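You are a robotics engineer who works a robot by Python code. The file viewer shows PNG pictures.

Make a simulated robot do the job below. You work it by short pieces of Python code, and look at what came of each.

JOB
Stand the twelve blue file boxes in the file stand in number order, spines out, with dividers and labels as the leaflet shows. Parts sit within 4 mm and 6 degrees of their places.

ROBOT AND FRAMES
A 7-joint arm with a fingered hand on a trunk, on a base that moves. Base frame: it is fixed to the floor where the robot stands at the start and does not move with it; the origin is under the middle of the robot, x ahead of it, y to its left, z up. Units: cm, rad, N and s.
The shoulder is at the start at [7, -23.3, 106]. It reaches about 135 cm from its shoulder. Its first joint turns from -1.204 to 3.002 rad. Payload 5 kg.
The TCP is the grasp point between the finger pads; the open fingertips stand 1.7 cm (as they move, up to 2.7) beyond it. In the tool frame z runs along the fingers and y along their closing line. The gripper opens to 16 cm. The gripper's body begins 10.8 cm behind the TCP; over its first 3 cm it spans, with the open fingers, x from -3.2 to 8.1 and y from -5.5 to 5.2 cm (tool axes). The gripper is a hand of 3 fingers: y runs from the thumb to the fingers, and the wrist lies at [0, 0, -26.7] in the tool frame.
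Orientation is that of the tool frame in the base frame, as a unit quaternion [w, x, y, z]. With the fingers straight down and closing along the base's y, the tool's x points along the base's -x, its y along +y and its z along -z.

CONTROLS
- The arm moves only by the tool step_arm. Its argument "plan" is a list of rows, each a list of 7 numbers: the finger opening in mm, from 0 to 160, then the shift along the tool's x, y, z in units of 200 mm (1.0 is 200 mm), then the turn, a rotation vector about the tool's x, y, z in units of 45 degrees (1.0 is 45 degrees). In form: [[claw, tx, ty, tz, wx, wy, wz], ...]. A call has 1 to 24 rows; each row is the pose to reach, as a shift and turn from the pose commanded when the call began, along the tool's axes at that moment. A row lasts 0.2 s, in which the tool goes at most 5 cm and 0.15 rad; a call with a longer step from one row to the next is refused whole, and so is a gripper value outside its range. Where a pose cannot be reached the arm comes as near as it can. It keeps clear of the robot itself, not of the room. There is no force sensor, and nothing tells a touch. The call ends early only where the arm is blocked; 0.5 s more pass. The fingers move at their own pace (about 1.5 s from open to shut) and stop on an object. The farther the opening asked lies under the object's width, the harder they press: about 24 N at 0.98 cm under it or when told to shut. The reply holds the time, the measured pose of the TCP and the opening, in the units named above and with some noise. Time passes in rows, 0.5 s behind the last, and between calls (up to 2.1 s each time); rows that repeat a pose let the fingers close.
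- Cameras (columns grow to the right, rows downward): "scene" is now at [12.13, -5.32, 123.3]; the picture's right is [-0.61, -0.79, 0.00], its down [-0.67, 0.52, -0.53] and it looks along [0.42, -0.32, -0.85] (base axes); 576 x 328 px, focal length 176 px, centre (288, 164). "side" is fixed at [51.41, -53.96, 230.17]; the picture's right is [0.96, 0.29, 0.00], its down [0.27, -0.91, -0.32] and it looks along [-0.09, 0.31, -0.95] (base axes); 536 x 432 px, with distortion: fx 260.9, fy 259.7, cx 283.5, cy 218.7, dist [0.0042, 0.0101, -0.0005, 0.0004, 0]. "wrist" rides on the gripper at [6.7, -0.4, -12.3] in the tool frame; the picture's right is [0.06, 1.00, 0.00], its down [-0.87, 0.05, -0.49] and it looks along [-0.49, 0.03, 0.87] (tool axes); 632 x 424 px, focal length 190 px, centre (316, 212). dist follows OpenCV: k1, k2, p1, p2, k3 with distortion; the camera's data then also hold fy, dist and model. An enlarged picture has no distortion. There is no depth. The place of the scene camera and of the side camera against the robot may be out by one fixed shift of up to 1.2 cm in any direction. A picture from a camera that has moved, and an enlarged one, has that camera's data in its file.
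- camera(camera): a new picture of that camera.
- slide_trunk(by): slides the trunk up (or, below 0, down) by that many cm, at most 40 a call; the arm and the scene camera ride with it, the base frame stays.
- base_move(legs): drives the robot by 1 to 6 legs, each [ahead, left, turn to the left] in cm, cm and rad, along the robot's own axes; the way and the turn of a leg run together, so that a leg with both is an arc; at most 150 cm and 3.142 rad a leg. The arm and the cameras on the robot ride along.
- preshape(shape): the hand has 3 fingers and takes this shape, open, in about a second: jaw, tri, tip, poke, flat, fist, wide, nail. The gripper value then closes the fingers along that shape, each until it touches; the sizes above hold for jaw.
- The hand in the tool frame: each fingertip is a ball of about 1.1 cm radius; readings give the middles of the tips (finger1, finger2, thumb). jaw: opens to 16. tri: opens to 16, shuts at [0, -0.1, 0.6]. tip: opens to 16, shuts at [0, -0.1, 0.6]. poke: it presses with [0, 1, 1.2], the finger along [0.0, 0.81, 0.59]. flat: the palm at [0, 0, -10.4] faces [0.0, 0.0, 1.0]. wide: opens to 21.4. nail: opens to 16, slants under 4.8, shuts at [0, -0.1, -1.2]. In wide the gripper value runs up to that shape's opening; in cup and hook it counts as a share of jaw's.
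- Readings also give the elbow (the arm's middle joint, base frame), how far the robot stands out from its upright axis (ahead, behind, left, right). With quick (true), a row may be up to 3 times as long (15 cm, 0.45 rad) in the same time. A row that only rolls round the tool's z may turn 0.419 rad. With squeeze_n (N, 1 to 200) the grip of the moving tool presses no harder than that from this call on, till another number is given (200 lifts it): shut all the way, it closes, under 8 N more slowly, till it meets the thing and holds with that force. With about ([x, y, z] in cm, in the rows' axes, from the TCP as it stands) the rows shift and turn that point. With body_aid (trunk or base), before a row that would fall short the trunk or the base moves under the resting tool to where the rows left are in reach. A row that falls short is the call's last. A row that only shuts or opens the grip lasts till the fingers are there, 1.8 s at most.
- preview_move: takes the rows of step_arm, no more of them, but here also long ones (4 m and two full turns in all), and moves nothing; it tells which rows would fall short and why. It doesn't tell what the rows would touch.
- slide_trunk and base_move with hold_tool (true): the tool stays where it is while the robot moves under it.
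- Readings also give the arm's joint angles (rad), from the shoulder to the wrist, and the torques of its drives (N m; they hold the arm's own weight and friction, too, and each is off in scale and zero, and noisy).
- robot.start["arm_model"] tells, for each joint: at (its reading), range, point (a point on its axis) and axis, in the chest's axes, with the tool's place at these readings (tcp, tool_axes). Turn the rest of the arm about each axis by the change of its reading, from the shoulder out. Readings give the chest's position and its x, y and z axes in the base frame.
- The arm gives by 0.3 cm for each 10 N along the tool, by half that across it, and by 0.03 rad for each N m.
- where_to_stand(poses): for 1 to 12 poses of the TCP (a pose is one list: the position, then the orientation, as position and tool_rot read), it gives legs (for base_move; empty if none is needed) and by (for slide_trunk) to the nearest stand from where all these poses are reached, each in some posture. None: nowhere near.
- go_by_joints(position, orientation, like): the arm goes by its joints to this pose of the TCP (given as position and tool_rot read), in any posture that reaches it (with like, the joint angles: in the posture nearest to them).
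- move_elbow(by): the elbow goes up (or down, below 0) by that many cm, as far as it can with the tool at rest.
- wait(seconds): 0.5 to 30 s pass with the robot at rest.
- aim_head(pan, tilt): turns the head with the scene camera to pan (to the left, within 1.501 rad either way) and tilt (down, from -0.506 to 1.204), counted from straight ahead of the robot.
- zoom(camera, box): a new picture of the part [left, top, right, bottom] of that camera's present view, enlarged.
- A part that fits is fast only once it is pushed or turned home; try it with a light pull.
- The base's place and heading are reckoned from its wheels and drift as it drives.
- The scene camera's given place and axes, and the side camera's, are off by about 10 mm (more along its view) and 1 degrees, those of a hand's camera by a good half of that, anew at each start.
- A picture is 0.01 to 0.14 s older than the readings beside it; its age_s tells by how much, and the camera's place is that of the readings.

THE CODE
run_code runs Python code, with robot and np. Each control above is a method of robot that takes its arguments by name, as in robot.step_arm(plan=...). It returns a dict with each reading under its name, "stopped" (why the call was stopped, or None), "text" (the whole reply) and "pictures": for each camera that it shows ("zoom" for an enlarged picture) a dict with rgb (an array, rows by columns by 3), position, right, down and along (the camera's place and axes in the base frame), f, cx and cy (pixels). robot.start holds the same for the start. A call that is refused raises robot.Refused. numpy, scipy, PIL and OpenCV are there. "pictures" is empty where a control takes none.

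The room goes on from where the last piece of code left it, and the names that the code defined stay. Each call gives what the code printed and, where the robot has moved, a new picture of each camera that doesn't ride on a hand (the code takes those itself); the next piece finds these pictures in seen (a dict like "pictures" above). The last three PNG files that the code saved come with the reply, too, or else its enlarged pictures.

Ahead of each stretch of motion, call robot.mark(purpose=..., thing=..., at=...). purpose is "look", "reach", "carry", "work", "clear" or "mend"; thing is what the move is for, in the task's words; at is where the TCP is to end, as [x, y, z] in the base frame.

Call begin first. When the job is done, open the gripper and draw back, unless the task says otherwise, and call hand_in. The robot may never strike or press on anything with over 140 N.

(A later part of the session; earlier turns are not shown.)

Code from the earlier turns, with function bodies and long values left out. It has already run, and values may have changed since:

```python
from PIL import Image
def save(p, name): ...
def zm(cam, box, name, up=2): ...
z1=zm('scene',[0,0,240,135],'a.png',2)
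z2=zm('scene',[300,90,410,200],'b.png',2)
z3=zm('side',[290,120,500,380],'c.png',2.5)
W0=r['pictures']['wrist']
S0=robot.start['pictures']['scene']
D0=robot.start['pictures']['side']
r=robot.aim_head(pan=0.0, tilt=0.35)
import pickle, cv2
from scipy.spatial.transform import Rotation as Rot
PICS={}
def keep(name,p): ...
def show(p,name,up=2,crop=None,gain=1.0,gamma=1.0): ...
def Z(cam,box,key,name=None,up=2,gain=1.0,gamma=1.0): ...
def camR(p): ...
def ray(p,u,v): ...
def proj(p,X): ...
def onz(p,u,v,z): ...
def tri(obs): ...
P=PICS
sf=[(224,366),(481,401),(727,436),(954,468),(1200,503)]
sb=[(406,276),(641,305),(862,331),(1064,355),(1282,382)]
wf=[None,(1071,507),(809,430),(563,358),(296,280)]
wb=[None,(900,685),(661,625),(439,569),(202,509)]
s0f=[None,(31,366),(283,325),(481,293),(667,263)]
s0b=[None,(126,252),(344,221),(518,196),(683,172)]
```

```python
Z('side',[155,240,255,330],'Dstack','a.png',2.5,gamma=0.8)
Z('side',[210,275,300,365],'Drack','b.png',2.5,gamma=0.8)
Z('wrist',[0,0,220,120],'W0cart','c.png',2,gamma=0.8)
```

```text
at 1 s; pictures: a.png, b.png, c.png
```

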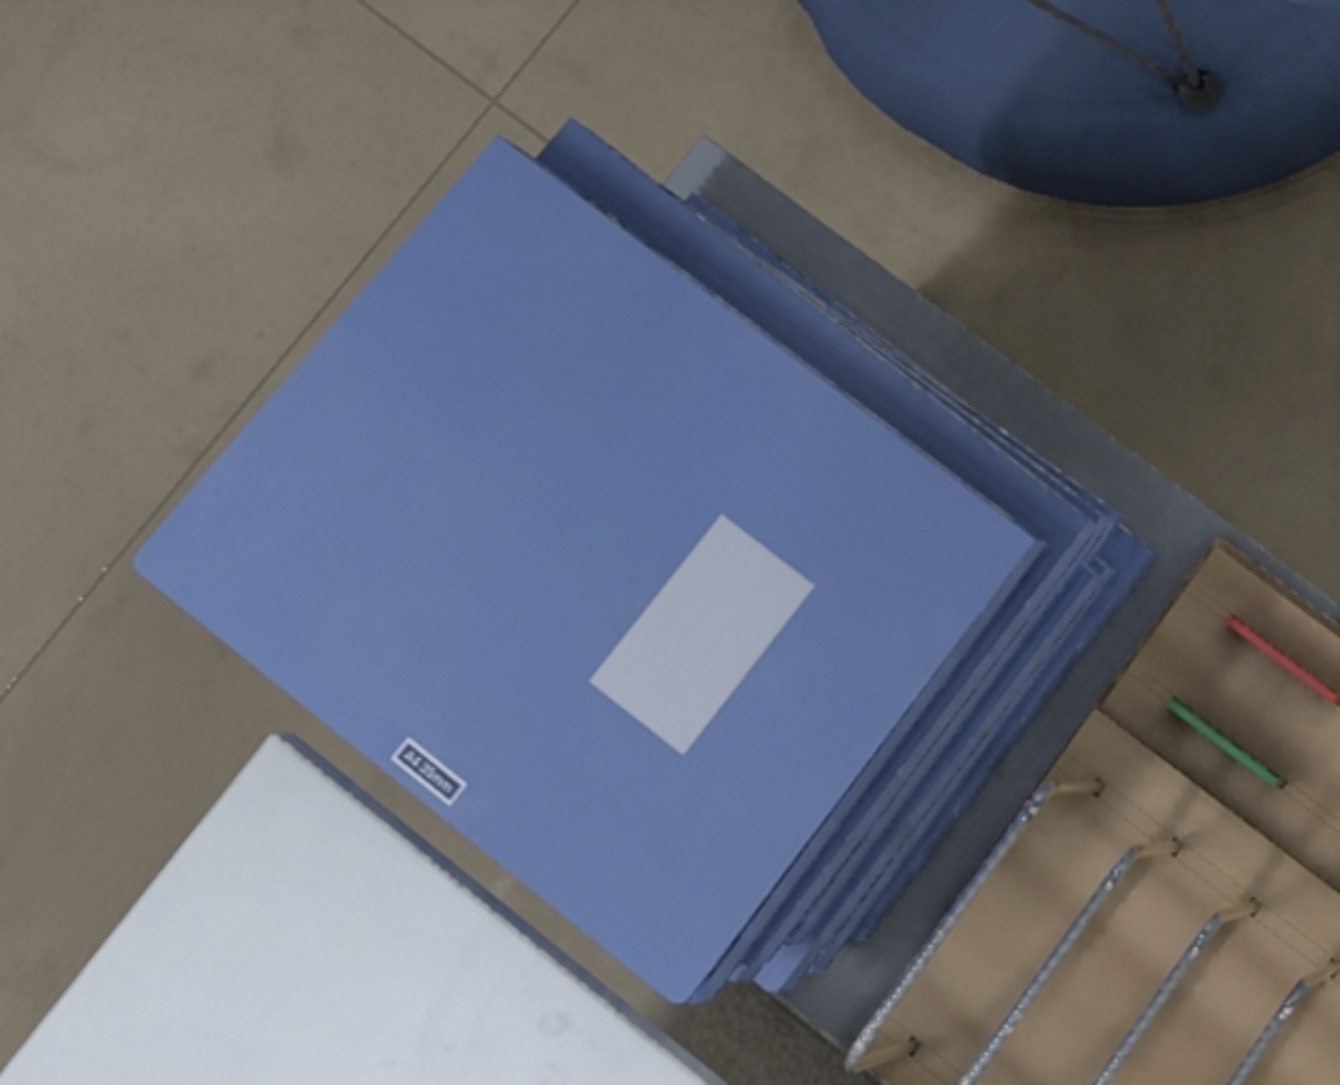

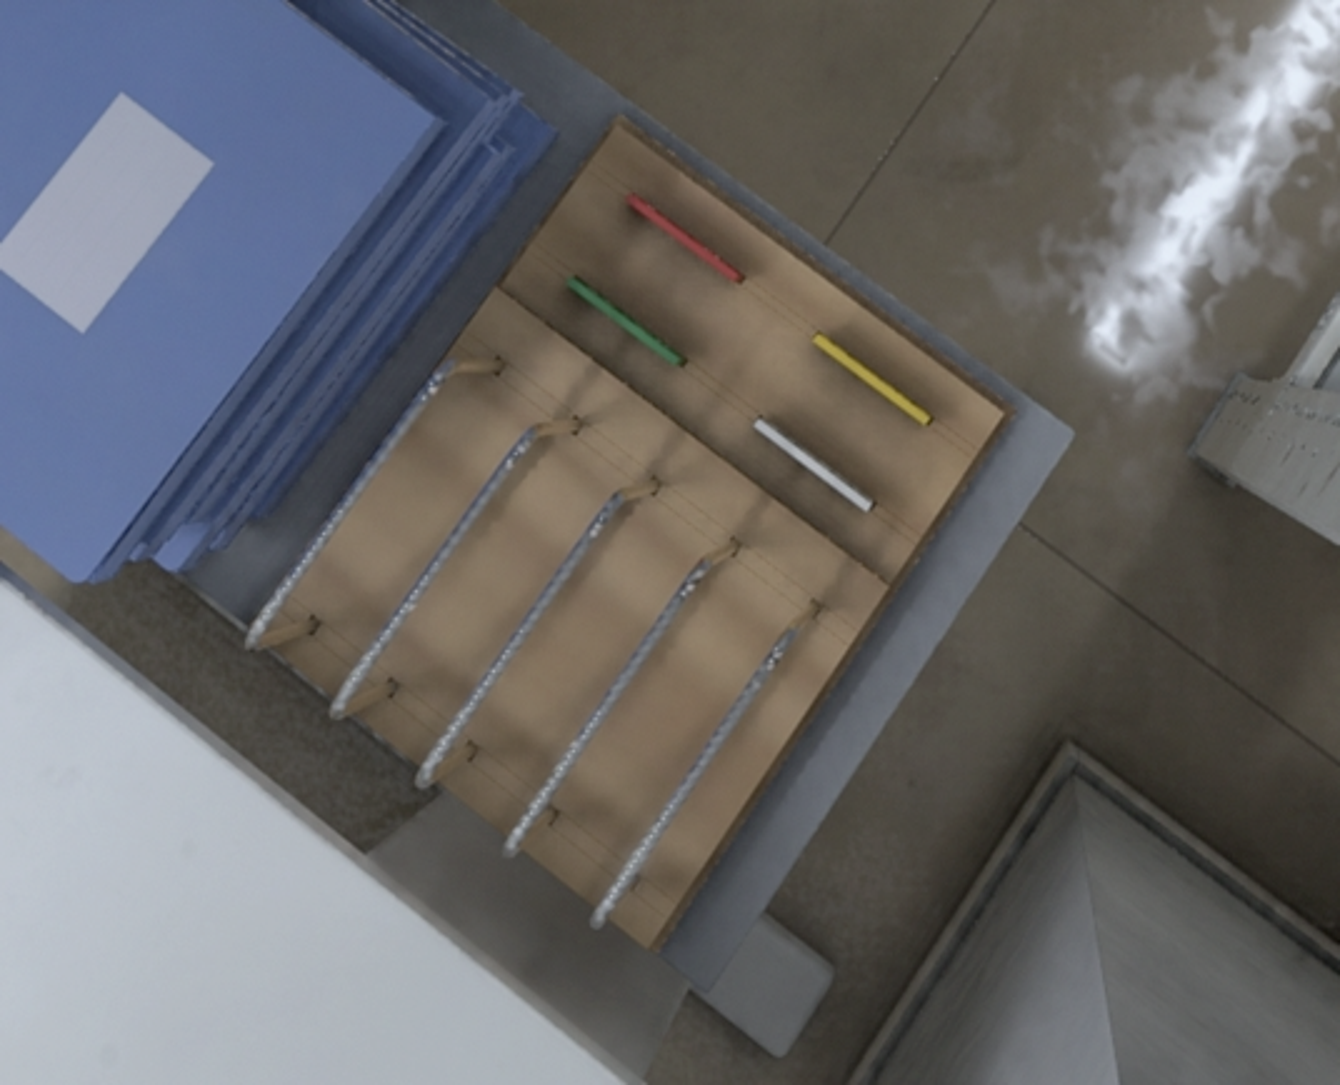

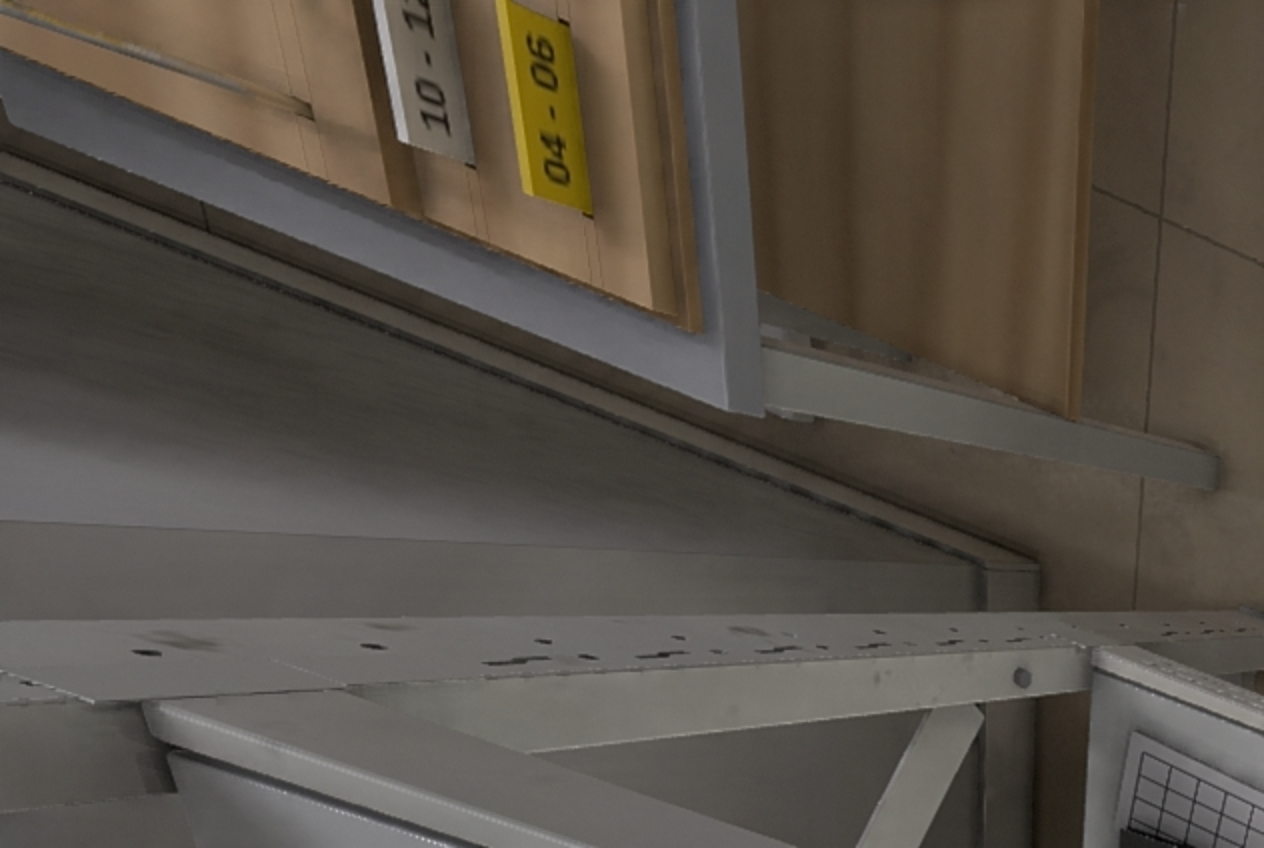

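```python
def T(*a):
    obs=[(P[k],u/s,v/s) for k,u,v,s in a]; X,e=tri(obs); return X,e
print('table corner', T(('Drack',1073,432,2.5),('S0cart',336,200,2),('W0cart',726,408,2)))
print('yellow top R', T(('Drack',927,421,2.5),('S0cart',418,199,2),('W0cart',527,193,2)))
print('white top R', T(('Drack',869,507,2.5),('S0cart',470,186,2),('W0cart',403,141,2)))
print('red top', T(('Drack',738,278,2.5),('S0cart',490,310,2)), T(('Drack',631,200,2.5),('S0cart',532,374,2)))
print('hole5', T(('Drack',815,607,2.5),('S0cart',526,178,2),('W0cart',308,108,2)))
print('hole4', T(('Drack',735,546,2.5),('S0cart',555,217,2)))
print('hole3', T(('Drack',656,485,2.5),('S0cart',586,261,2)))
print('hole2', T(('Drack',577,425,2.5),('S0cart',619,307,2)))
print('hole5b', T(('Drack',634,885,2.5),('S0cart',678,138,2)))
D=P['D0']
for n,(u,v) in dict(shelfleg=(301,312),cornerwall=(291,341),greenleg=(296,176),greenleg2=(321,144),greenleg3=(246,145),cab=(196,128),cab2=(165,168)).items(): print(n,onz(D,u,v,0))
for z in (100,110,120,130):
    c=[onz(P['Dstack'],u/2.5,v/2.5,z) for u,v in [(497,136),(1037,542),(683,1003),(133,565)]]
    print(z,np.array(c).round(1).tolist(),np.linalg.norm(c[0]-c[1]),np.linalg.norm(c[1]-c[2]))
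for n,(u,v) in dict(g1=(228,13),g2=(335,74),g3=(299,120),g4=(183,51),w1=(170,301),w2=(270,380)).items(): print(n,onz(D,u,v,78))
```

```text
table corner (array([ 55.95, -55.44,  57.07]), [0.98, 0.82, 1.24])
yellow top R (array([ 48.69, -57.03,  62.04]), [1.03, 0.69, 1.19])
white top R (array([ 47.2 , -61.7 ,  61.92]), [1.09, 0.53, 1.16])
red top (array([ 36.59, -52.88,  63.7 ]), [0.08, 0.08]) (array([ 30.44, -50.73,  64.27]), [0.33, 0.33])
hole5 (array([ 45.91, -67.1 ,  60.43]), [1.04, 0.79, 1.28])
hole4 (array([ 40.48, -64.99,  62.36]), [0.2, 0.2])
hole3 (array([ 35.85, -63.4 ,  62.4 ]), [0.27, 0.27])
hole2 (array([ 31.22, -61.83,  62.5 ]), [0.37, 0.37])
hole5b (array([ 40.65, -81.  ,  61.54]), [0.26, 0.26])
shelfleg [ 66.41 -53.43   0.  ]
cornerwall [ 64.62 -76.93   0.  ]
greenleg [27.58 67.42  0.  ]
greenleg2 [ 42.08 110.55   0.  ]
greenleg3 [-31.62  87.02   0.  ]
cab [-89.13  91.54  -0.  ]
cab2 [-99.87  38.16   0.  ]
100 [[-1.3, -41.8, 100.0], [26.2, -50.9, 100.0], [19.1, -71.1, 100.0], [-8.3, -62.3, 100.0]] 28.96053613144335 21.432611639038885
110 [[2.8, -42.8, 110.0], [28.2, -51.1, 110.0], [21.6, -69.8, 110.0], [-3.7, -61.6, 110.0]] 26.735711968314874 19.786102332820946
120 [[6.8, -43.7, 120.0], [30.1, -51.4, 120.0], [24.1, -68.5, 120.0], [0.9, -61.0, 120.0]] 24.510887805186403 18.13959302660301
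130 [[10.9, -44.6, 130.0], [32.0, -51.6, 130.0], [26.6, -67.2, 130.0], [5.4, -60.4, 130.0]] 22.286063642057936 16.493083720385066
g1 [-60.7  156.52  78.  ]
g2 [ 40.06 118.17  78.  ]
g3 [25.46 69.64 78.  ]
g4 [-79.4  106.28  78.  ]
w1 [ -9.9  -69.07  78.  ]
w2 [ 54.99 -89.54  78.  ]
at 1 s; pictures: none, as the robot has not moved
```

```python
AM=robot.start['arm_model']
Q0=np.array(AM['at']); QL=np.array(AM['range']); AP=np.array(AM['point']); AX=np.array(AM['axis']); AX/=np.linalg.norm(AX,axis=1)[:,None]
TCP0=np.array(AM['tcp']); RT0=np.array(AM['tool_axes']).T
U_,_,V_=np.linalg.svd(RT0); RT0=U_@V_
def rodr(a,t):
    K=np.array([[0,-a[2],a[1]],[a[2],0,-a[0]],[-a[1],a[0],0]]); return np.eye(3)+np.sin(t)*K+(1-np.cos(t))*K@K
def fk(q,full=False):
    R=np.eye(3); t=np.zeros(3); pts=[]; axs=[]
    for i in range(7):
        pts.append(R@AP[i]+t); axs.append(R@AX[i])
        Ri=rodr(AX[i],q[i]-Q0[i]); t=R@(AP[i]-Ri@AP[i])+t; R=R@Ri
    p=R@TCP0+t; Rt=R@RT0
    return (p,Rt,np.array(pts),np.array(axs)) if full else (p,Rt)
p,R,pts,axs=fk(np.zeros(7),True); print(p,R,pts,axs,sep='\n')
def q2R(q): return Rot.from_quat([q[1],q[2],q[3],q[0]]).as_matrix()
def R2q(R):
    x,y,z,w=Rot.from_matrix(R).as_quat(); return [float(w),float(x),float(y),float(z)]
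# more room points
print('upper shelf beam', T(('S1',300,91,1),('S1',300,91,1)) if False else '')
Z('scene',[130,40,520,260],'S1all','a.png',2.5,gamma=0.8)
Z('side',[200,90,380,230],'Drob','b.png',2,gamma=0.8)
```

```text
[   7.12  -23.37 -134.56]
[[ 0.  1.  0.]
 [ 1. -0. -0.]
 [-0.  0. -1.]]
[[   6.57  -14.31    0.11]
 [   6.57  -23.11    0.13]
 [   6.63  -23.14  -16.73]
 [  10.56  -23.21  -56.02]
 [   6.97  -23.31  -98.46]
 [   7.01  -23.33 -107.89]
 [   7.03  -23.34 -113.39]]
[[ 0. -1.  0.]
 [-1.  0. -0.]
 [ 0. -0. -1.]
 [ 0. -1.  0.]
 [-1.  0. -0.]
 [ 0. -1.  0.]
 [ 0. -0. -1.]]
upper shelf beam
at 1 s; pictures: a.png, b.png
```

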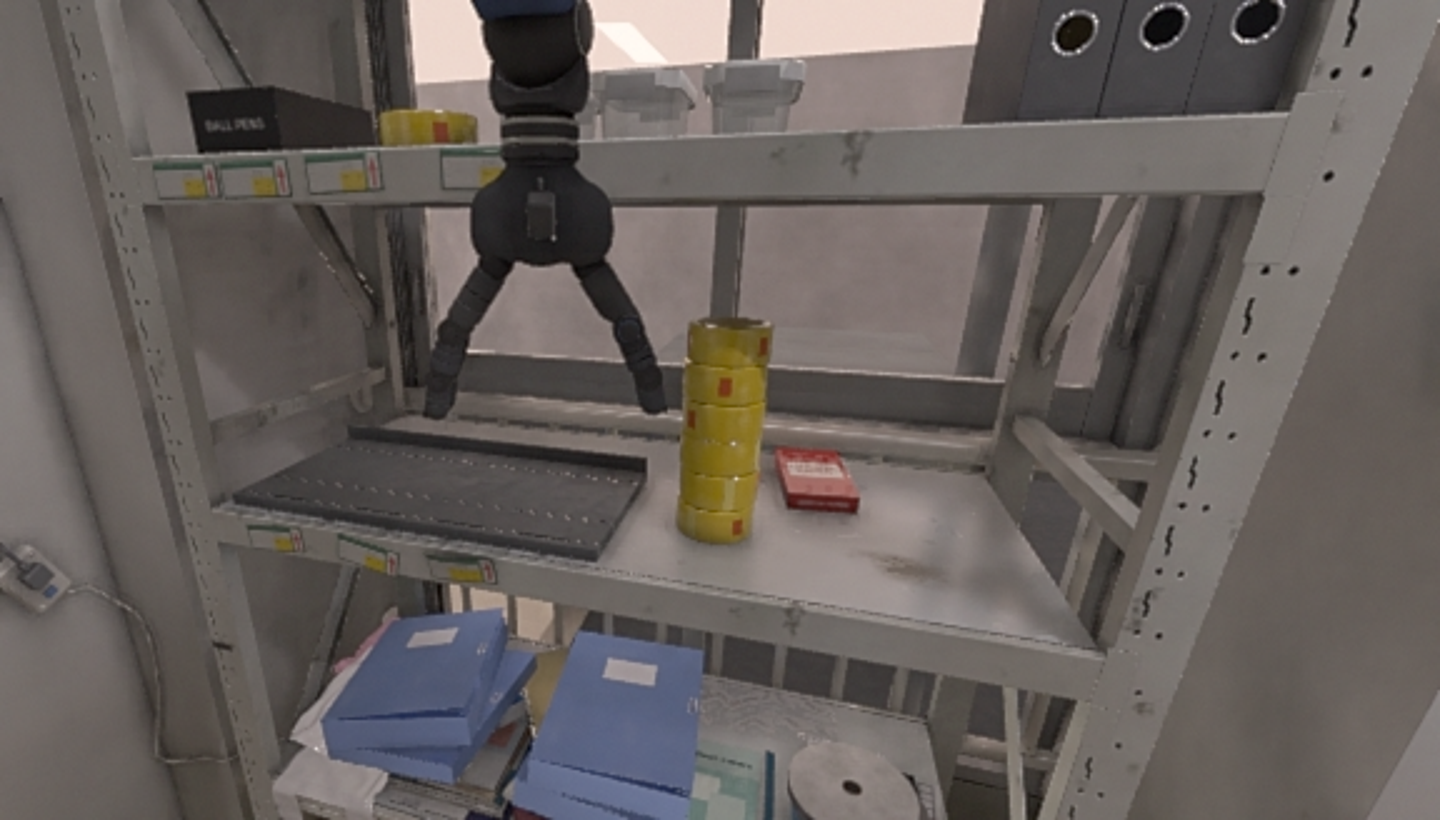

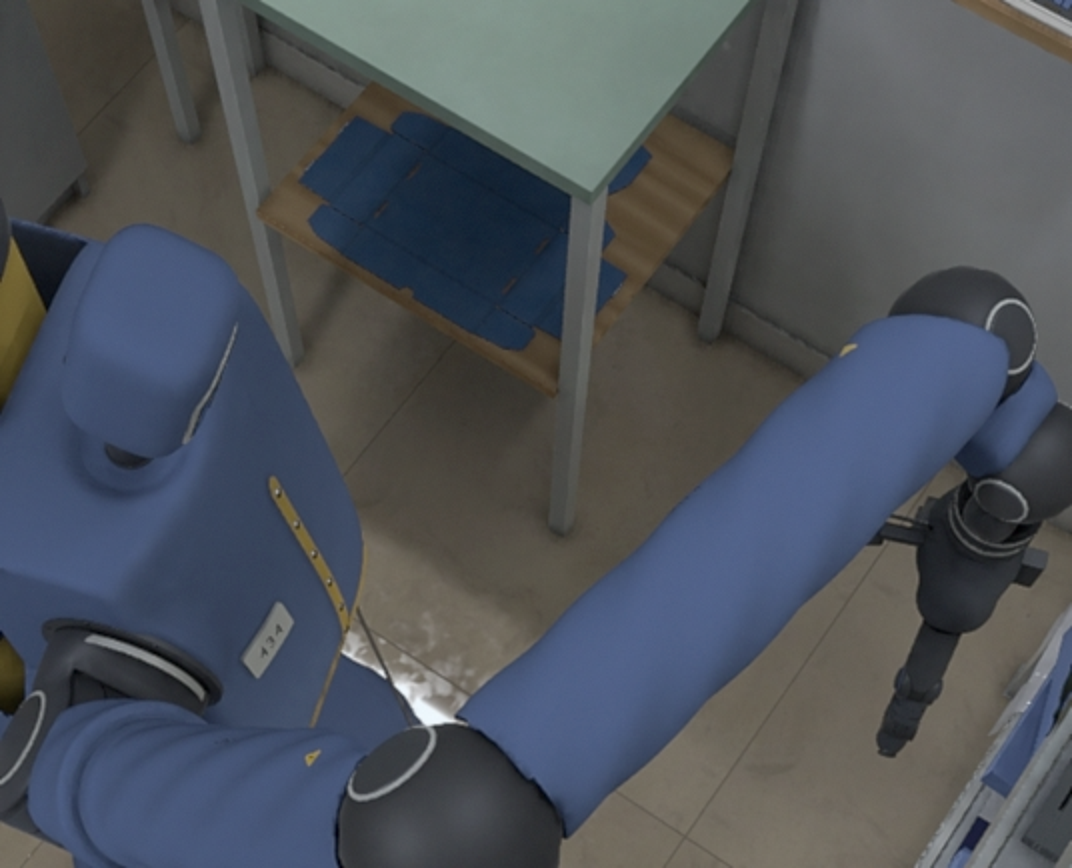

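```python
def ang(a,b): d=np.array(b)-np.array(a); return np.degrees(np.arctan2(d[1],d[0])), np.linalg.norm(d)
a=onz(P['Dstack'],706/2.5,136/2.5,58); b=onz(P['Drack'],1073/2.5,432/2.5,58); c=onz(P['Drack'],712/2.5,990/2.5,58); print('cart',a,b,c,ang(a,b),ang(b,c))
for z in (90,93,96):
    print('z',z)
    for key,s,f,bk in (('S1stand',2.5,sf,sb),('W0stand',2,wf,wb),('S0stand',2,s0f,s0b)):
        F=[onz(P[key],u[0]/s,u[1]/s,z) for u in f if u]; B=[onz(P[key],u[0]/s,u[1]/s,z) for u in bk if u]
        print(key,F[-1],F[-4],ang(F[-1],F[-4]),ang(B[-1],B[-4]),ang(F[-1],B[-1]),ang(F[-4],B[-4]))
    a=onz(P['D0shelf'],578/2.5,450/2.5,z); b=onz(P['D0shelf'],768/2.5,135/2.5,z); print('side',a,b,ang(a,b))
print('stand corner',T(('D0shelf',580,450,2.5),('S1stand',1183,588,2.5),('W0stand',318,121,2)))
print('stand corner L',T(('D0shelf',768,135,2.5),('S1stand',90,418,2.5)))
print('low box', T(('S1low',748,469,2.5),('W0',662,355,2)), T(('S1low',1133,543,2.5),('W0',541,331,2)))
for z in (55,60,65):
    c=[onz(P['S1low'],u/2.5,v/2.5,z) for u,v in [(748,469),(1133,543),(1156,216),(866,172)]]
    print(z,c[0],ang(c[0],c[1]),ang(c[1],c[2]),ang(c[0],c[3]))
```

```text
cart [ -7.13 -34.56  58.  ] [ 55.01 -55.1   58.  ] [ 45.37 -84.98  58.  ] (np.float64(-18.2943285673685), np.float64(65.44711648634069)) (np.float64(-107.87673102276517), np.float64(31.396006532758324))
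z 90
S1stand [101.35  -3.09  90.  ] [114.2   35.19  90.  ] (np.float64(71.44496610124072), np.float64(40.37794019458871)) (np.float64(71.56105932804793), np.float64(40.35543518146785)) (np.float64(-17.951445724442078), np.float64(16.089370883154736)) (np.float64(-18.029207566404267), np.float64(16.007383721563166))
W0stand [96.48 -1.44 90.  ] [108.76  36.91  90.  ] (np.float64(72.23754114780282), np.float64(40.26124249495197)) (np.float64(72.22745247451256), np.float64(40.24381987930218)) (np.float64(-17.491201449466246), np.float64(15.836903106786021)) (np.float64(-17.554329103608712), np.float64(15.843916311489961))
S0stand [98.53 -3.34 90.  ] [110.25  33.96  90.  ] (np.float64(72.55284412000084), np.float64(39.10762811116095)) (np.float64(72.42066087294687), np.float64(39.129871994109514)) (np.float64(-17.833746606336533), np.float64(15.740512117111349)) (np.float64(-17.751413630234772), np.float64(15.830650845804813))
side [86.68  0.88 90.  ] [104.77  57.66  90.  ] (np.float64(72.33048894386316), np.float64(59.595231407974104))
z 93
S1stand [95.08 -2.88 93.  ] [106.97  32.54  93.  ] (np.float64(71.44496610124074), np.float64(37.365410461095394)) (np.float64(71.5610593280479), np.float64(37.3445845088888)) (np.float64(-17.9514457244421), np.float64(14.888970170658713)) (np.float64(-18.02920756640424), np.float64(14.813099932339359))
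W0stand [93.84 -1.05 93.  ] [105.17  34.3   93.  ] (np.float64(72.23754114780283), np.float64(37.12563170874076)) (np.float64(72.22745247451253), np.float64(37.10956599462133)) (np.float64(-17.491201449466256), np.float64(14.603499438033209)) (np.float64(-17.55432910360872), np.float64(14.609966442993873))
S0stand [90.74 -3.52 93.  ] [101.41  30.43  93.  ] (np.float64(72.55284412000081), np.float64(35.584418371416724)) (np.float64(72.42066087294688), np.float64(35.60465830094648)) (np.float64(-17.83374660633652), np.float64(14.322447962416648)) (np.float64(-17.7514136302348), np.float64(14.404466084921488))
side [85.93 -0.3  93.  ] [103.63  55.27  93.  ] (np.float64(72.33048894386317), np.float64(58.31973954649219))
z 96
S1stand [88.82 -2.67 96.  ] [99.75 29.9  96.  ] (np.float64(71.44496610124074), np.float64(34.352880727602084)) (np.float64(71.56105932804792), np.float64(34.333733836309754)) (np.float64(-17.9514457244421), np.float64(13.688569458162716)) (np.float64(-18.02920756640427), np.float64(13.618816143115543))
W0stand [91.21 -0.67 96.  ] [101.58  31.7   96.  ] (np.float64(72.2375411478028), np.float64(33.99002092252955)) (np.float64(72.22745247451253), np.float64(33.975312109940475)) (np.float64(-17.491201449466242), np.float64(13.370095769280413)) (np.float64(-17.55432910360871), np.float64(13.376016574497767))
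S0stand [82.96 -3.7  96.  ] [92.57 26.89 96.  ] (np.float64(72.55284412000084), np.float64(32.06120863167249)) (np.float64(72.42066087294688), np.float64(32.07944460778347)) (np.float64(-17.83374660633651), np.float64(12.904383807721937)) (np.float64(-17.75141363023478), np.float64(12.97828132403819))
side [85.17 -1.47 96.  ] [102.49  52.88  96.  ] (np.float64(72.33048894386319), np.float64(57.04424768501024))
stand corner (array([85.83, -0.88, 93.77]), [0.36, 1.05, 0.76])
stand corner L (array([103.06,  51.63,  94.64]), [1.88, 1.88])
low box (array([84.76,  8.57, 63.43]), [1.55, 1.55]) (array([ 83.22, -13.56,  59.  ]), [1.34, 1.34])
55 [93.1   7.93 55.  ] (np.float64(-103.84589649459406), np.float64(24.39562466253498)) (np.float64(-12.308812707378157), np.float64(32.62865561355108)) (np.float64(-12.984392175587042), np.float64(32.932369504033105))
60 [88.07  7.39 60.  ] (np.float64(-103.84589649459403), np.float64(22.773790819792328)) (np.float64(-12.308812707378157), np.float64(30.45948558206915)) (np.float64(-12.984392175587036), np.float64(30.743008414814046))
65 [83.03  6.84 65.  ] (np.float64(-103.84589649459402), np.float64(21.15195697704967)) (np.float64(-12.308812707378165), np.float64(28.29031555058722)) (np.float64(-12.984392175587029), np.float64(28.553647325595))
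at 1 s; pictures: none, as the robot has not moved
```

```python
acc=[]
for i in range(6):
    z=robot.zoom(camera='side',box=[364,68,400,100])['pictures']['zoom']; acc.append(z['rgb'].astype(float))
print(z['f'],z['rgb'].shape,z['cx'],z['cy'])
z=dict(z); z['rgb']=np.mean(acc,0); P['leaftop']=z
show(z,'a.png',2.5,gamma=0.7)
acc=[]
for i in range(6):
    z=robot.zoom(camera='side',box=[335,38,385,82])['pictures']['zoom']; acc.append(z['rgb'].astype(float))
z=dict(z); z['rgb']=np.mean(acc,0); P['leaf2']=z
show(z,'b.png',2.5,gamma=0.7)
acc=[]
for i in range(6):
    z=robot.zoom(camera='side',box=[352,18,422,68])['pictures']['zoom']; acc.append(z['rgb'].astype(float))
z=dict(z); z['rgb']=np.mean(acc,0); P['leaf3']=z
show(z,'c.png',2.5,gamma=0.7)
```

```text
3546.3 (434, 536, 3) -1064.3 2047.4
at 1 s; pictures: a.png, b.png, c.png
```

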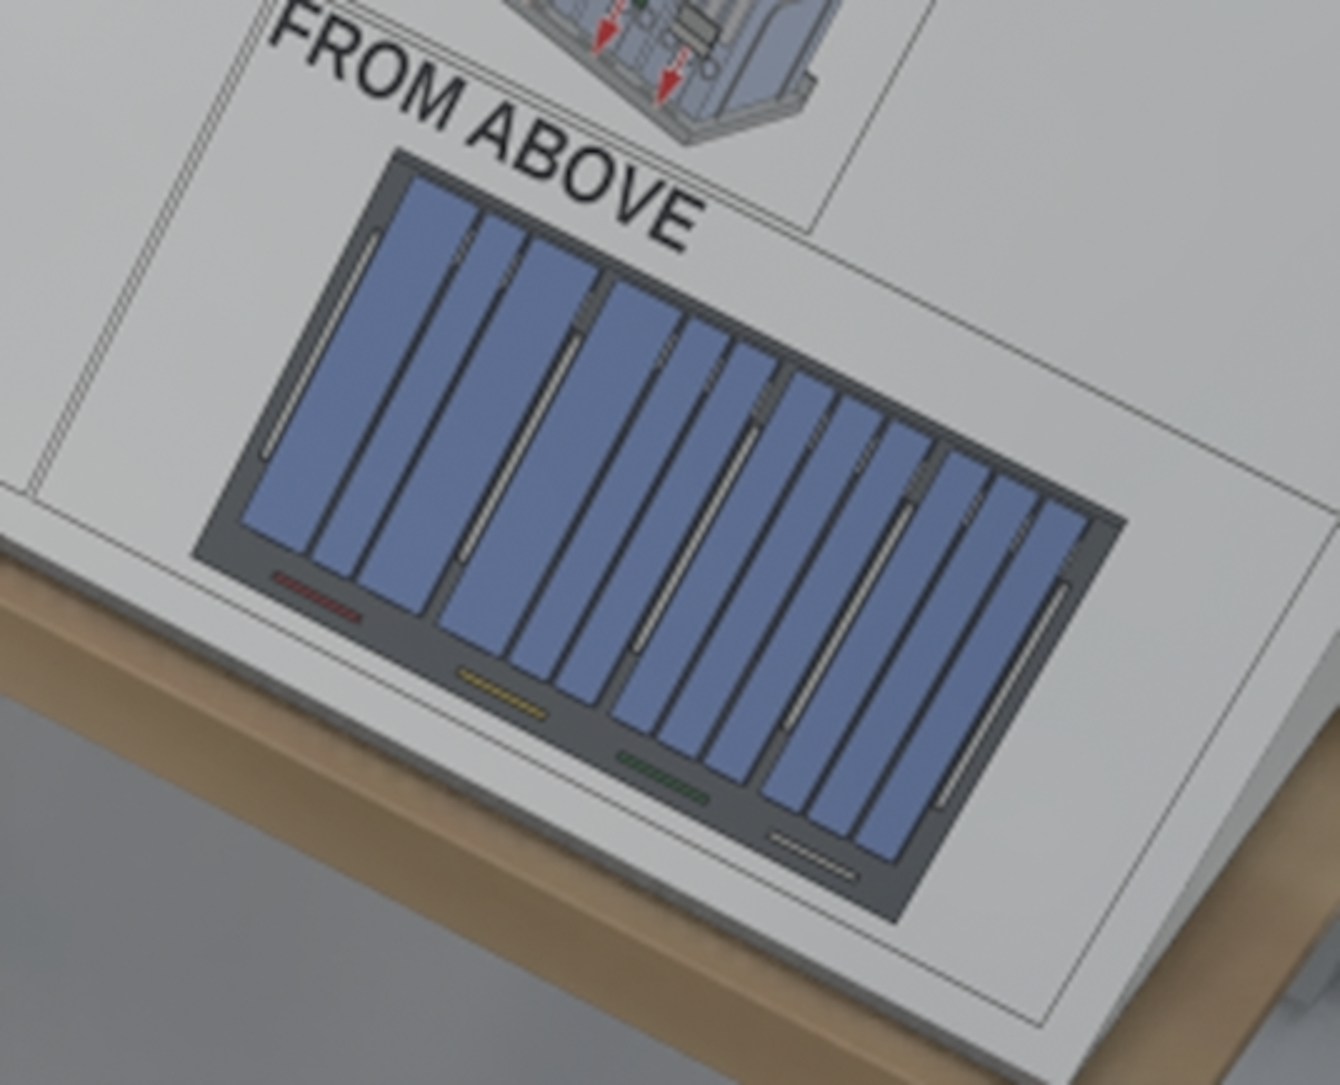

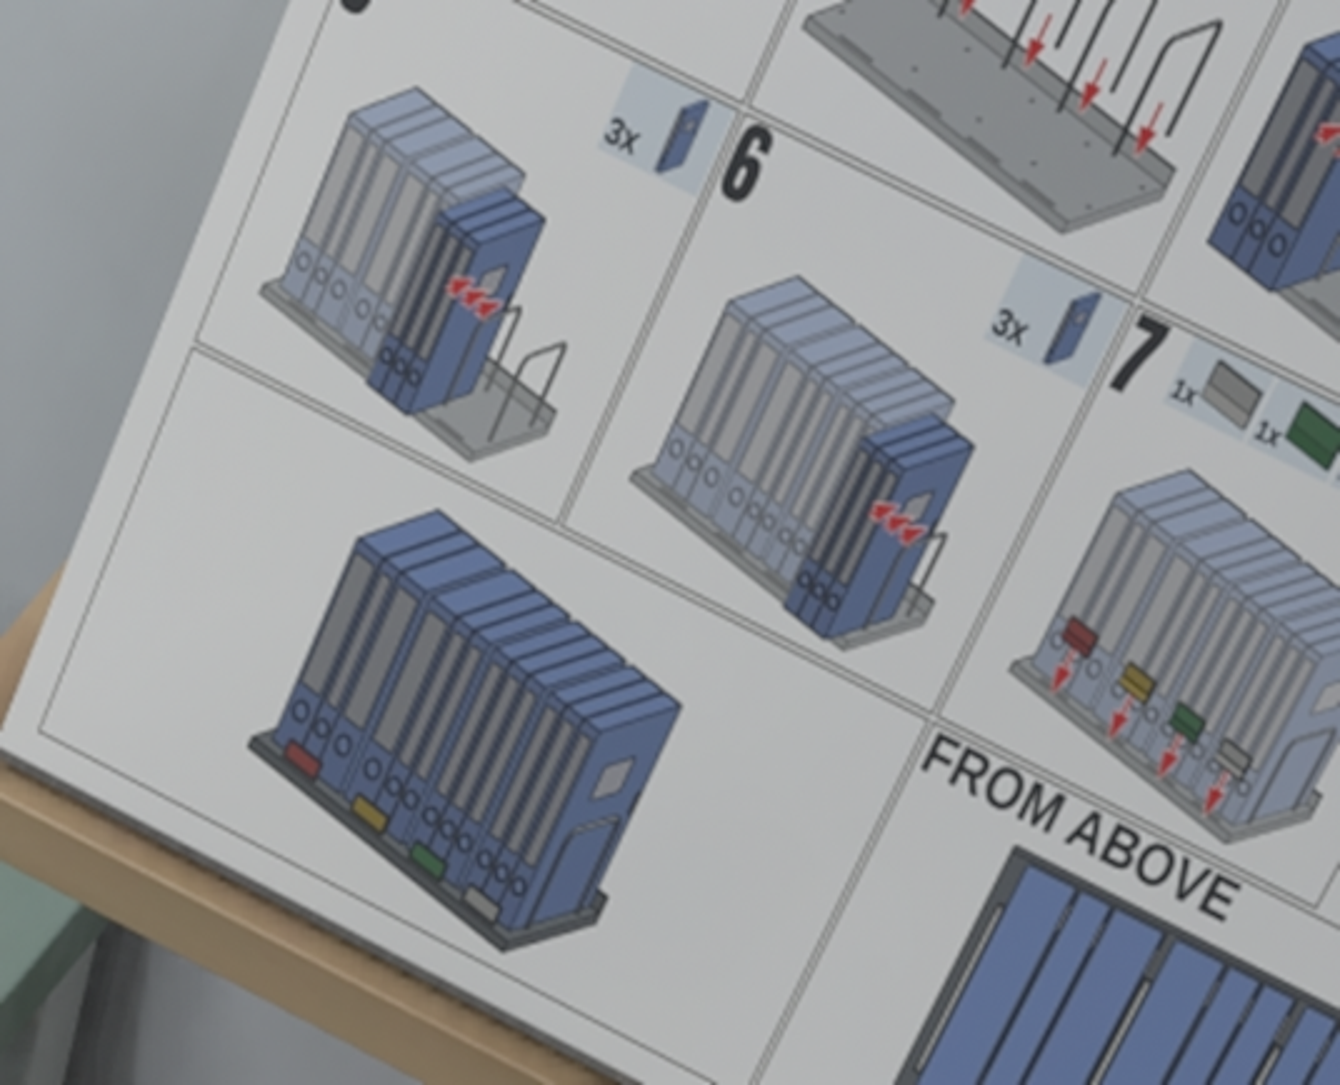

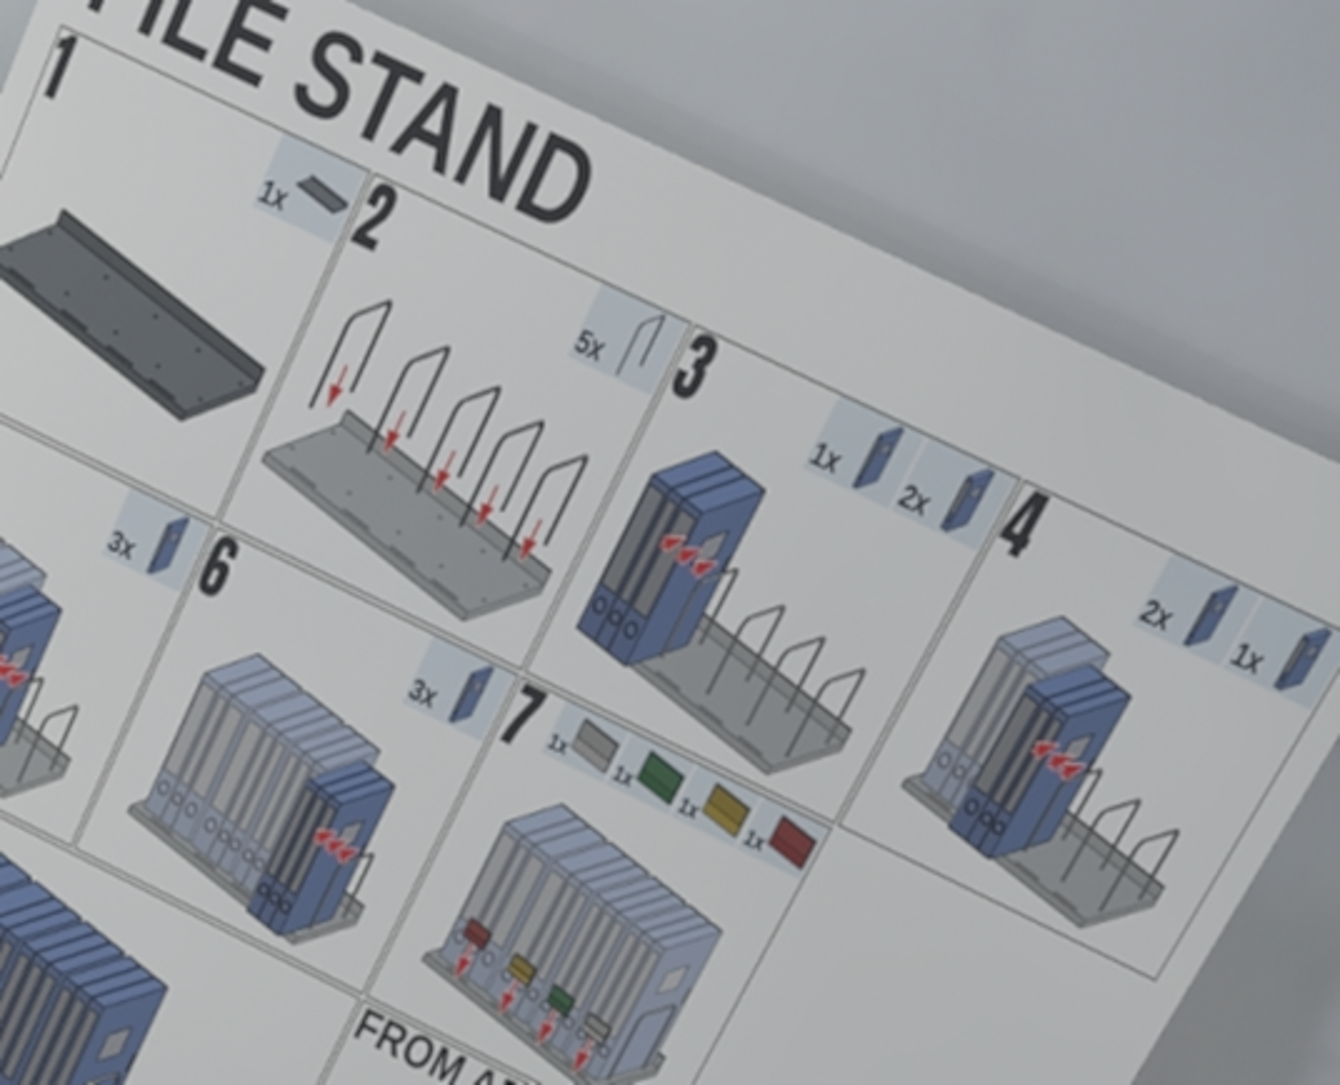

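```python
cs=[onz(P['S1stand'],u/2.5,v/2.5,93) for u,v in [(90,418),(1183,588),(1331,356),(437,252)]]
print(np.array(cs),ang(cs[1],cs[0]),ang(cs[1],cs[2]),ang(cs[0],cs[3]))
src=np.float32([(191,555),(896,925),(1129,520),(397,146)])/2.5-0.5
L_,D_=56.0,27.3
sc=22
dst=np.float32([(2,2+D_),(2+L_,2+D_),(2+L_,2),(2,2)])*sc
H=cv2.getPerspectiveTransform(src,dst)
im=cv2.warpPerspective(P['leaftop']['rgb'].astype(np.float32),H,(int(60*sc),int(31.5*sc)),flags=cv2.INTER_CUBIC)
show({'rgb':im},'a.png',1,gamma=0.7)
row=im[int(22*sc):int(24*sc)].mean(0); b=row[:,2]-row[:,0]
thr=(np.percentile(b,70)+np.percentile(b,5))/2
on=b>thr; ed=np.where(on[1:]!=on[:-1])[0]; print((ed+0.5)/sc-2)
col=im[:,int(5*sc):int(8*sc)].mean(1); b=col[:,2]-col[:,0]; on=b>thr; ed=np.where(on[1:]!=on[:-1])[0]; print((ed+0.5)/sc-2)
```

```text
[[104.93  50.96  93.  ]
 [ 87.2   -1.96  93.  ]
 [112.87 -10.3   93.  ]
 [130.74  42.76  93.  ]] (np.float64(71.48256307840438), np.float64(55.813247504948585)) (np.float64(-17.985542622298713), np.float64(26.990156841875248)) (np.float64(-17.61494868112613), np.float64(27.087606022852707))
[ 2.07  7.02  7.7  10.75 11.39 16.34 17.8  22.75 23.43 26.43 27.11 30.07 31.52 34.52 35.2  38.16 38.89 41.84 43.34 46.3  46.93 49.93 50.61 53.61]
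[ 1.02 24.11]
at 1 s; pictures: a.png
```

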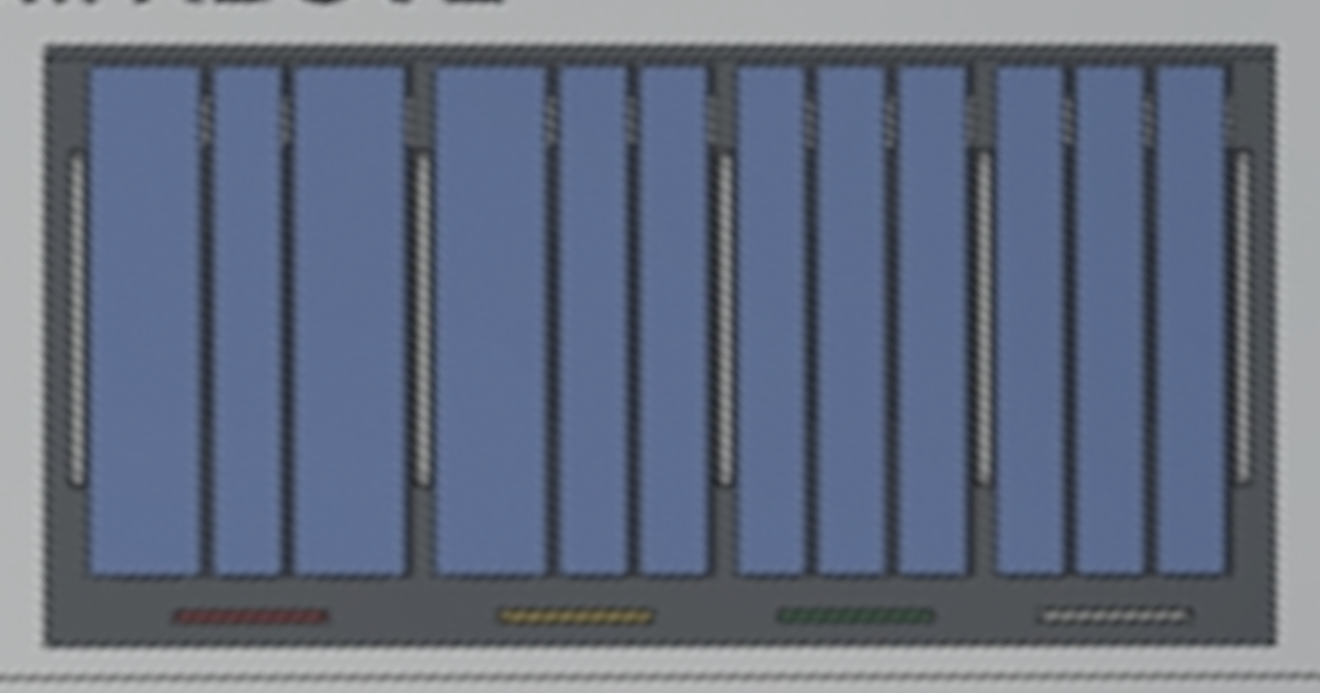

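```python
TH=np.radians(-18.0)
def Rz(t): c,s=np.cos(t),np.sin(t); return np.array([[c,-s,0],[s,c,0],[0,0,1.]])
def Ry(t): c,s=np.cos(t),np.sin(t); return np.array([[c,0,s],[0,1,0],[-s,0,c]])
def Rx(t): c,s=np.cos(t),np.sin(t); return np.array([[1,0,0],[0,c,-s],[0,s,c]])
SH=np.array([6.57,-23.2,0.12]); EL=np.array([4.0,0,-56.1]); FA=np.array([-3.58,0,-42.45]); L5=9.43; LT=26.68
RTZ=np.array([[0,1,0],[1,0,0],[0,0,-1.]])
def vRy(t):
    c,s=np.cos(t),np.sin(t); o=np.zeros_like(t); return np.stack([np.stack([c,o,s],-1),np.stack([o,o+1,o],-1),np.stack([-s,o,c],-1)],-2)
def vRx(t):
    c,s=np.cos(t),np.sin(t); o=np.zeros_like(t); return np.stack([np.stack([o+1,o,o],-1),np.stack([o,c,-s],-1),np.stack([o,s,c],-1)],-2)
def vrod(a,t):
    K=np.zeros(t.shape+(3,3)); K[...,0,1]=-a[...,2];K[...,0,2]=a[...,1];K[...,1,0]=a[...,2];K[...,1,2]=-a[...,0];K[...,2,0]=-a[...,1];K[...,2,1]=a[...,0]
    return np.eye(3)+np.sin(t)[...,None,None]*K+(1-np.cos(t))[...,None,None]*K@K
def ik_all(p,R,n=61):
    """all postures (chest frame): q (m,7), elbow, j5 point, wrist"""
    W=p-R[:,2]*LT; w=W-SH; d=np.linalg.norm(w); wn=w/d
    q5=np.linspace(QL[4,0],QL[4,1],n)
    f=FA+vRx(-q5)@np.array([0,0,-L5])
    # |EL+Ry(-q4)f|=d
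    A=EL[0]*f[:,0]+EL[2]*f[:,2]; B=-EL[0]*f[:,2]+EL[2]*f[:,0]; C=(d*d-EL@EL-(f*f).sum(1))/2
    h=np.hypot(A,B); ok=np.abs(C)<h
    if not ok.any(): return None
    q5,f,A,B,C,h=q5[ok],f[ok],A[ok],B[ok],C[ok],h[ok]
    q4=np.arctan2(B,A)+np.arccos(C/h)
    R4=vRy(-q4); w0=EL+np.einsum('nij,nj->ni',R4,f); R5=R4@vRx(-q5); a6=R5[:,:,1]
    w0n=w0/d; ax=np.cross(w0n,wn); s=np.linalg.norm(ax,axis=1); Ra=vrod(ax/(s[:,None]+1e-12),np.arctan2(s,w0n@wn))
    a=np.einsum('nij,nj->ni',Ra,a6); z=R[:,2]
    par=(a@wn)[:,None]*wn; per=a-par; A=per@z; B=np.cross(wn,per)@z; C=-(par@z); h=np.hypot(A,B); ok=np.abs(C)<h
    if not ok.any(): return None
    out=[]
    for sg in (1,-1):
        ph=np.arctan2(B[ok],A[ok])+sg*np.arccos(C[ok]/h[ok])
        Rs=vrod(np.tile(wn,(ok.sum(),1)),ph)@Ra[ok]
        Rr=np.transpose(Rs@R5[ok],(0,2,1))@R@RTZ.T   # Ry(-q6)Rz(-q7)
        q6=-np.arctan2(Rr[:,0,2],Rr[:,2,2]); q7=-np.arctan2(Rr[:,1,0],Rr[:,1,1])
        b=np.arcsin(np.clip(-Rs[:,1,2],-1,1)); a_=np.arctan2(Rs[:,0,2],Rs[:,2,2]); c_=np.arctan2(Rs[:,1,0],Rs[:,1,1])
        el=SH+Rs@EL; p5=el+np.einsum('nij,nj->ni',Rs@R4[ok],np.tile(FA,(ok.sum(),1)))
        for (aa,bb,cc) in ((a_,b,c_),(a_+np.pi,np.pi-b,c_+np.pi)):
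            wr=lambda x,m:(x-m+np.pi)%(2*np.pi)-np.pi+m
            q=np.c_[wr(-aa,0.9),wr(-bb,1.08),wr(-cc,0),q4[ok],q5[ok],q6,q7]
            good=((q>=QL[:,0]-1e-9)&(q<=QL[:,1]+1e-9)).all(1)
            out.append((q[good],el[good],p5[good]))
    q=np.vstack([o[0] for o in out])
    if len(q)==0: return None
    return q,np.vstack([o[1] for o in out]),np.vstack([o[2] for o in out]),W
p_,R_=fk(Q0+np.array([0,0,0,0,0.2,0,0])); s=ik_all(p_,R_,201); i=np.argmin(np.linalg.norm(s[0]-Q0-np.array([0,0,0,0,0.2,0,0]),axis=1)); print(s[0][i],Q0)
# room model (room frame e1,e2,z): boxes lo,hi
OBS={'cart':([3,-67,0],[70,-35,59]),'stack':([7,-64,58],[42,-38,88]),'rack':([43,-66,58],[67,-49,80]),
 'desk':([-70,-160,0],[82,-68,79]),'pillar':([83,-120,0],[150,-52,300]),
 'postR':([79,-39,0],[86,-30,220]),'postL':([79,83,0],[86,92,220]),
 'mid':([80,-35,85],[125,88,93]),'up':([80,-35,133],[125,88,140]),'low':([80,-35,37],[125,88,45]),
 'tape':([92,6,91],[104,18,120]),'green':([-112,73,0],[4,126,79]),'wallL':([-200,116,0],[200,150,300]),'leaflet':([3,100,90],[60,130,150])}
def boxdist(pts,lo,hi):
    d=np.maximum(np.maximum(np.array(lo)-pts,pts-np.array(hi)),0); return np.linalg.norm(d,axis=-1)
def armpts(el,p5,W):
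    t=np.linspace(0,1,7)[None,:,None]
    up=SH+(el[:,None]-SH)*t[:,2:]; fo=el[:,None]+(p5-el)[:,None]*t[:,1:]
    return np.concatenate([up,fo,np.tile(W,(len(el),1,1))],1), np.r_[[7.5]*5,[6.5]*6,5.5]
def rate(p,R,base,zt,n=31,obs=None):
    Rb=Rz(base[2]); o=np.array([base[0],base[1],zt])
    s=ik_all(Rb.T@(p-o),Rb.T@R,n)
    if s is None: return None
    q,el,p5,W=s; pts,rad=armpts(el,p5,W)
    body=np.minimum(boxdist(pts,[-18,-15,-200],[14,15,8]),boxdist(pts,[-5,-8,0],[18,8,35]))-rad
    pw=pts@Rb.T+o
    env=np.min([boxdist(pw,*b) for b in (obs or OBS).values()],0)-rad
    marg=np.minimum(q-QL[:,0],QL[:,1]-q); marg[:,3]=np.minimum(marg[:,3],q[:,3]-0.35)
    sc=np.minimum(np.minimum(marg.min(1),body.min(1)/15),env.min(1)/12)
    return q,sc,el@Rb.T+o,env.min(1),body.min(1)
def Rtool(yaw,pitch,roll=0):
    """hand along room direction yaw (deg), pitched down by pitch; roll 0: camera up, fingers right; roll -90: fingers up"""
    return Rz(np.radians(yaw))@Ry(np.radians(pitch))@Rx(np.radians(roll))@np.array([[0,0,1],[0,-1,0],[1,0,0.]])
print(Rtool(0,0),Rtool(-90,0,-90),sep='\n')
KP={'divpickL':([45,-51,78],Rtool(-90,25)),'divpickR':([65,-51,78],Rtool(-90,25)),
 'divL':([90,80,108],Rtool(22,20)),'divR':([90,27,108],Rtool(0,20)),
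 'boxLin':([84,77,108],Rtool(0,0)),'boxLout':([58,77,109],Rtool(0,0)),'boxRin':([85,29,108],Rtool(0,0)),'boxRout':([58,29,109],Rtool(0,0)),
 'cartTop':([24,-38,85],Rtool(-90,0,-90)),'cartTopOut':([24,-28,92],Rtool(-90,0,-90)),'cartBot':([24,-34,60],Rtool(-90,0,-90)),
 'lowR':([78,22,57],Rtool(0,0,-90)),'lowRout':([48,22,60],Rtool(0,0,-90)),'lowL':([78,62,57],Rtool(0,0,-90)),'lowLout':([48,62,60],Rtool(0,0,-90))}
import time; t0=time.time(); res=[]
for bx in (-25,-15,-5,5):
  for by in (18,28,38):
    for h in (-45,-30,-15,0,15):
      for zt in (106,):
        scs=[]
        for k,(p,R) in KP.items():
            r=rate(np.array(p,float),R,(bx,by,np.radians(h)),zt); scs.append(-1 if r is None else r[1].max())
        res.append((min(scs),bx,by,h,zt,np.round(scs,2)))
res.sort(key=lambda a:-a[0]); print(list(KP))
for r in res[:12]: print(r)
print(time.time()-t0)
```

```text
[ 2.49  0.2  -1.95  1.56 -1.26  0.89  1.23] [ 2.48  0.2  -1.95  1.56 -1.46  0.88  1.23]
[[ 0.  0.  1.]
 [ 0. -1.  0.]
 [ 1.  0.  0.]]
[[ 1. -0.  0.]
 [ 0. -0. -1.]
 [ 0.  1.  0.]]
['divpickL', 'divpickR', 'divL', 'divR', 'boxLin', 'boxLout', 'boxRin', 'boxRout', 'cartTop', 'cartTopOut', 'cartBot', 'lowR', 'lowRout', 'lowL', 'lowLout']
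(np.float64(0.055444034757595045), -25, 38, 15, 106, array([0.51, 0.59, 0.38, 0.62, 0.46, 0.13, 0.69, 0.11, 0.22, 0.06, 0.22, 0.7 , 0.38, 0.39, 0.06]))
(np.float64(0.0), -25, 38, 0, 106, array([0.32, 0.42, 0.15, 0.55, 0.19, 0.25, 0.58, 0.25, 0.13, 0.  , 0.1 , 0.61, 0.46, 0.24, 0.09]))
(-1, -25, 18, -45, 106, array([ 0.  ,  0.11, -1.  , -1.  , -1.  , -1.  , -1.  ,  0.  , -0.48, -1.  , -0.5 , -1.  , -0.03, -1.  , -1.  ]))
(-1, -25, 18, -30, 106, array([-1.  ,  0.24, -1.  , -1.  , -1.  , -1.  ,  0.04,  0.24, -0.43, -1.  , -0.5 ,  0.01,  0.06, -1.  , -1.  ]))
(-1, -25, 18, -15, 106, array([-0.1 ,  0.09, -1.  ,  0.2 , -1.  , -1.  ,  0.32,  0.4 , -0.37, -0.45, -0.5 ,  0.24,  0.19, -1.  , -1.  ]))
(-1, -25, 18, 0, 106, array([ 0.08,  0.2 , -1.  ,  0.48, -1.  , -1.  ,  0.53,  0.27, -0.22, -0.35, -0.5 ,  0.38,  0.29, -1.  ,  0.01]))
(-1, -25, 18, 15, 106, array([ 0.3 ,  0.35, -1.  ,  0.59,  0.07,  0.2 ,  0.73,  0.17,  0.02, -1.  , -0.5 ,  0.49,  0.29,  0.19,  0.1 ]))
(-1, -25, 28, -45, 106, array([ 0.05, -1.  , -1.  , -1.  , -1.  , -1.  , -1.  ,  0.17, -0.33, -1.  , -0.39, -1.  ,  0.11, -1.  , -1.  ]))
(-1, -25, 28, -30, 106, array([ 0.  ,  0.37, -1.  ,  0.05, -1.  , -1.  ,  0.19,  0.38, -0.19, -0.42, -0.37,  0.13,  0.24, -1.  , -1.  ]))
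(-1, -25, 28, -15, 106, array([ 0.03,  0.2 , -1.  ,  0.3 , -1.  , -1.  ,  0.4 ,  0.47, -0.06, -0.27, -0.24,  0.24,  0.38, -1.  , -0.38]))
(-1, -25, 28, 0, 106, array([ 0.2 ,  0.29, -1.  ,  0.55, -1.  ,  0.1 ,  0.58,  0.33,  0.  , -0.12, -0.07,  0.49,  0.45,  0.09,  0.14]))
(-1, -25, 28, 15, 106, array([ 0.41,  0.47,  0.3 ,  0.62,  0.33,  0.18,  0.76,  0.18,  0.12, -1.  ,  0.09,  0.59,  0.41,  0.35,  0.02]))
1.9134705066680908
at 1 s; pictures: none, as the robot has not moved
```

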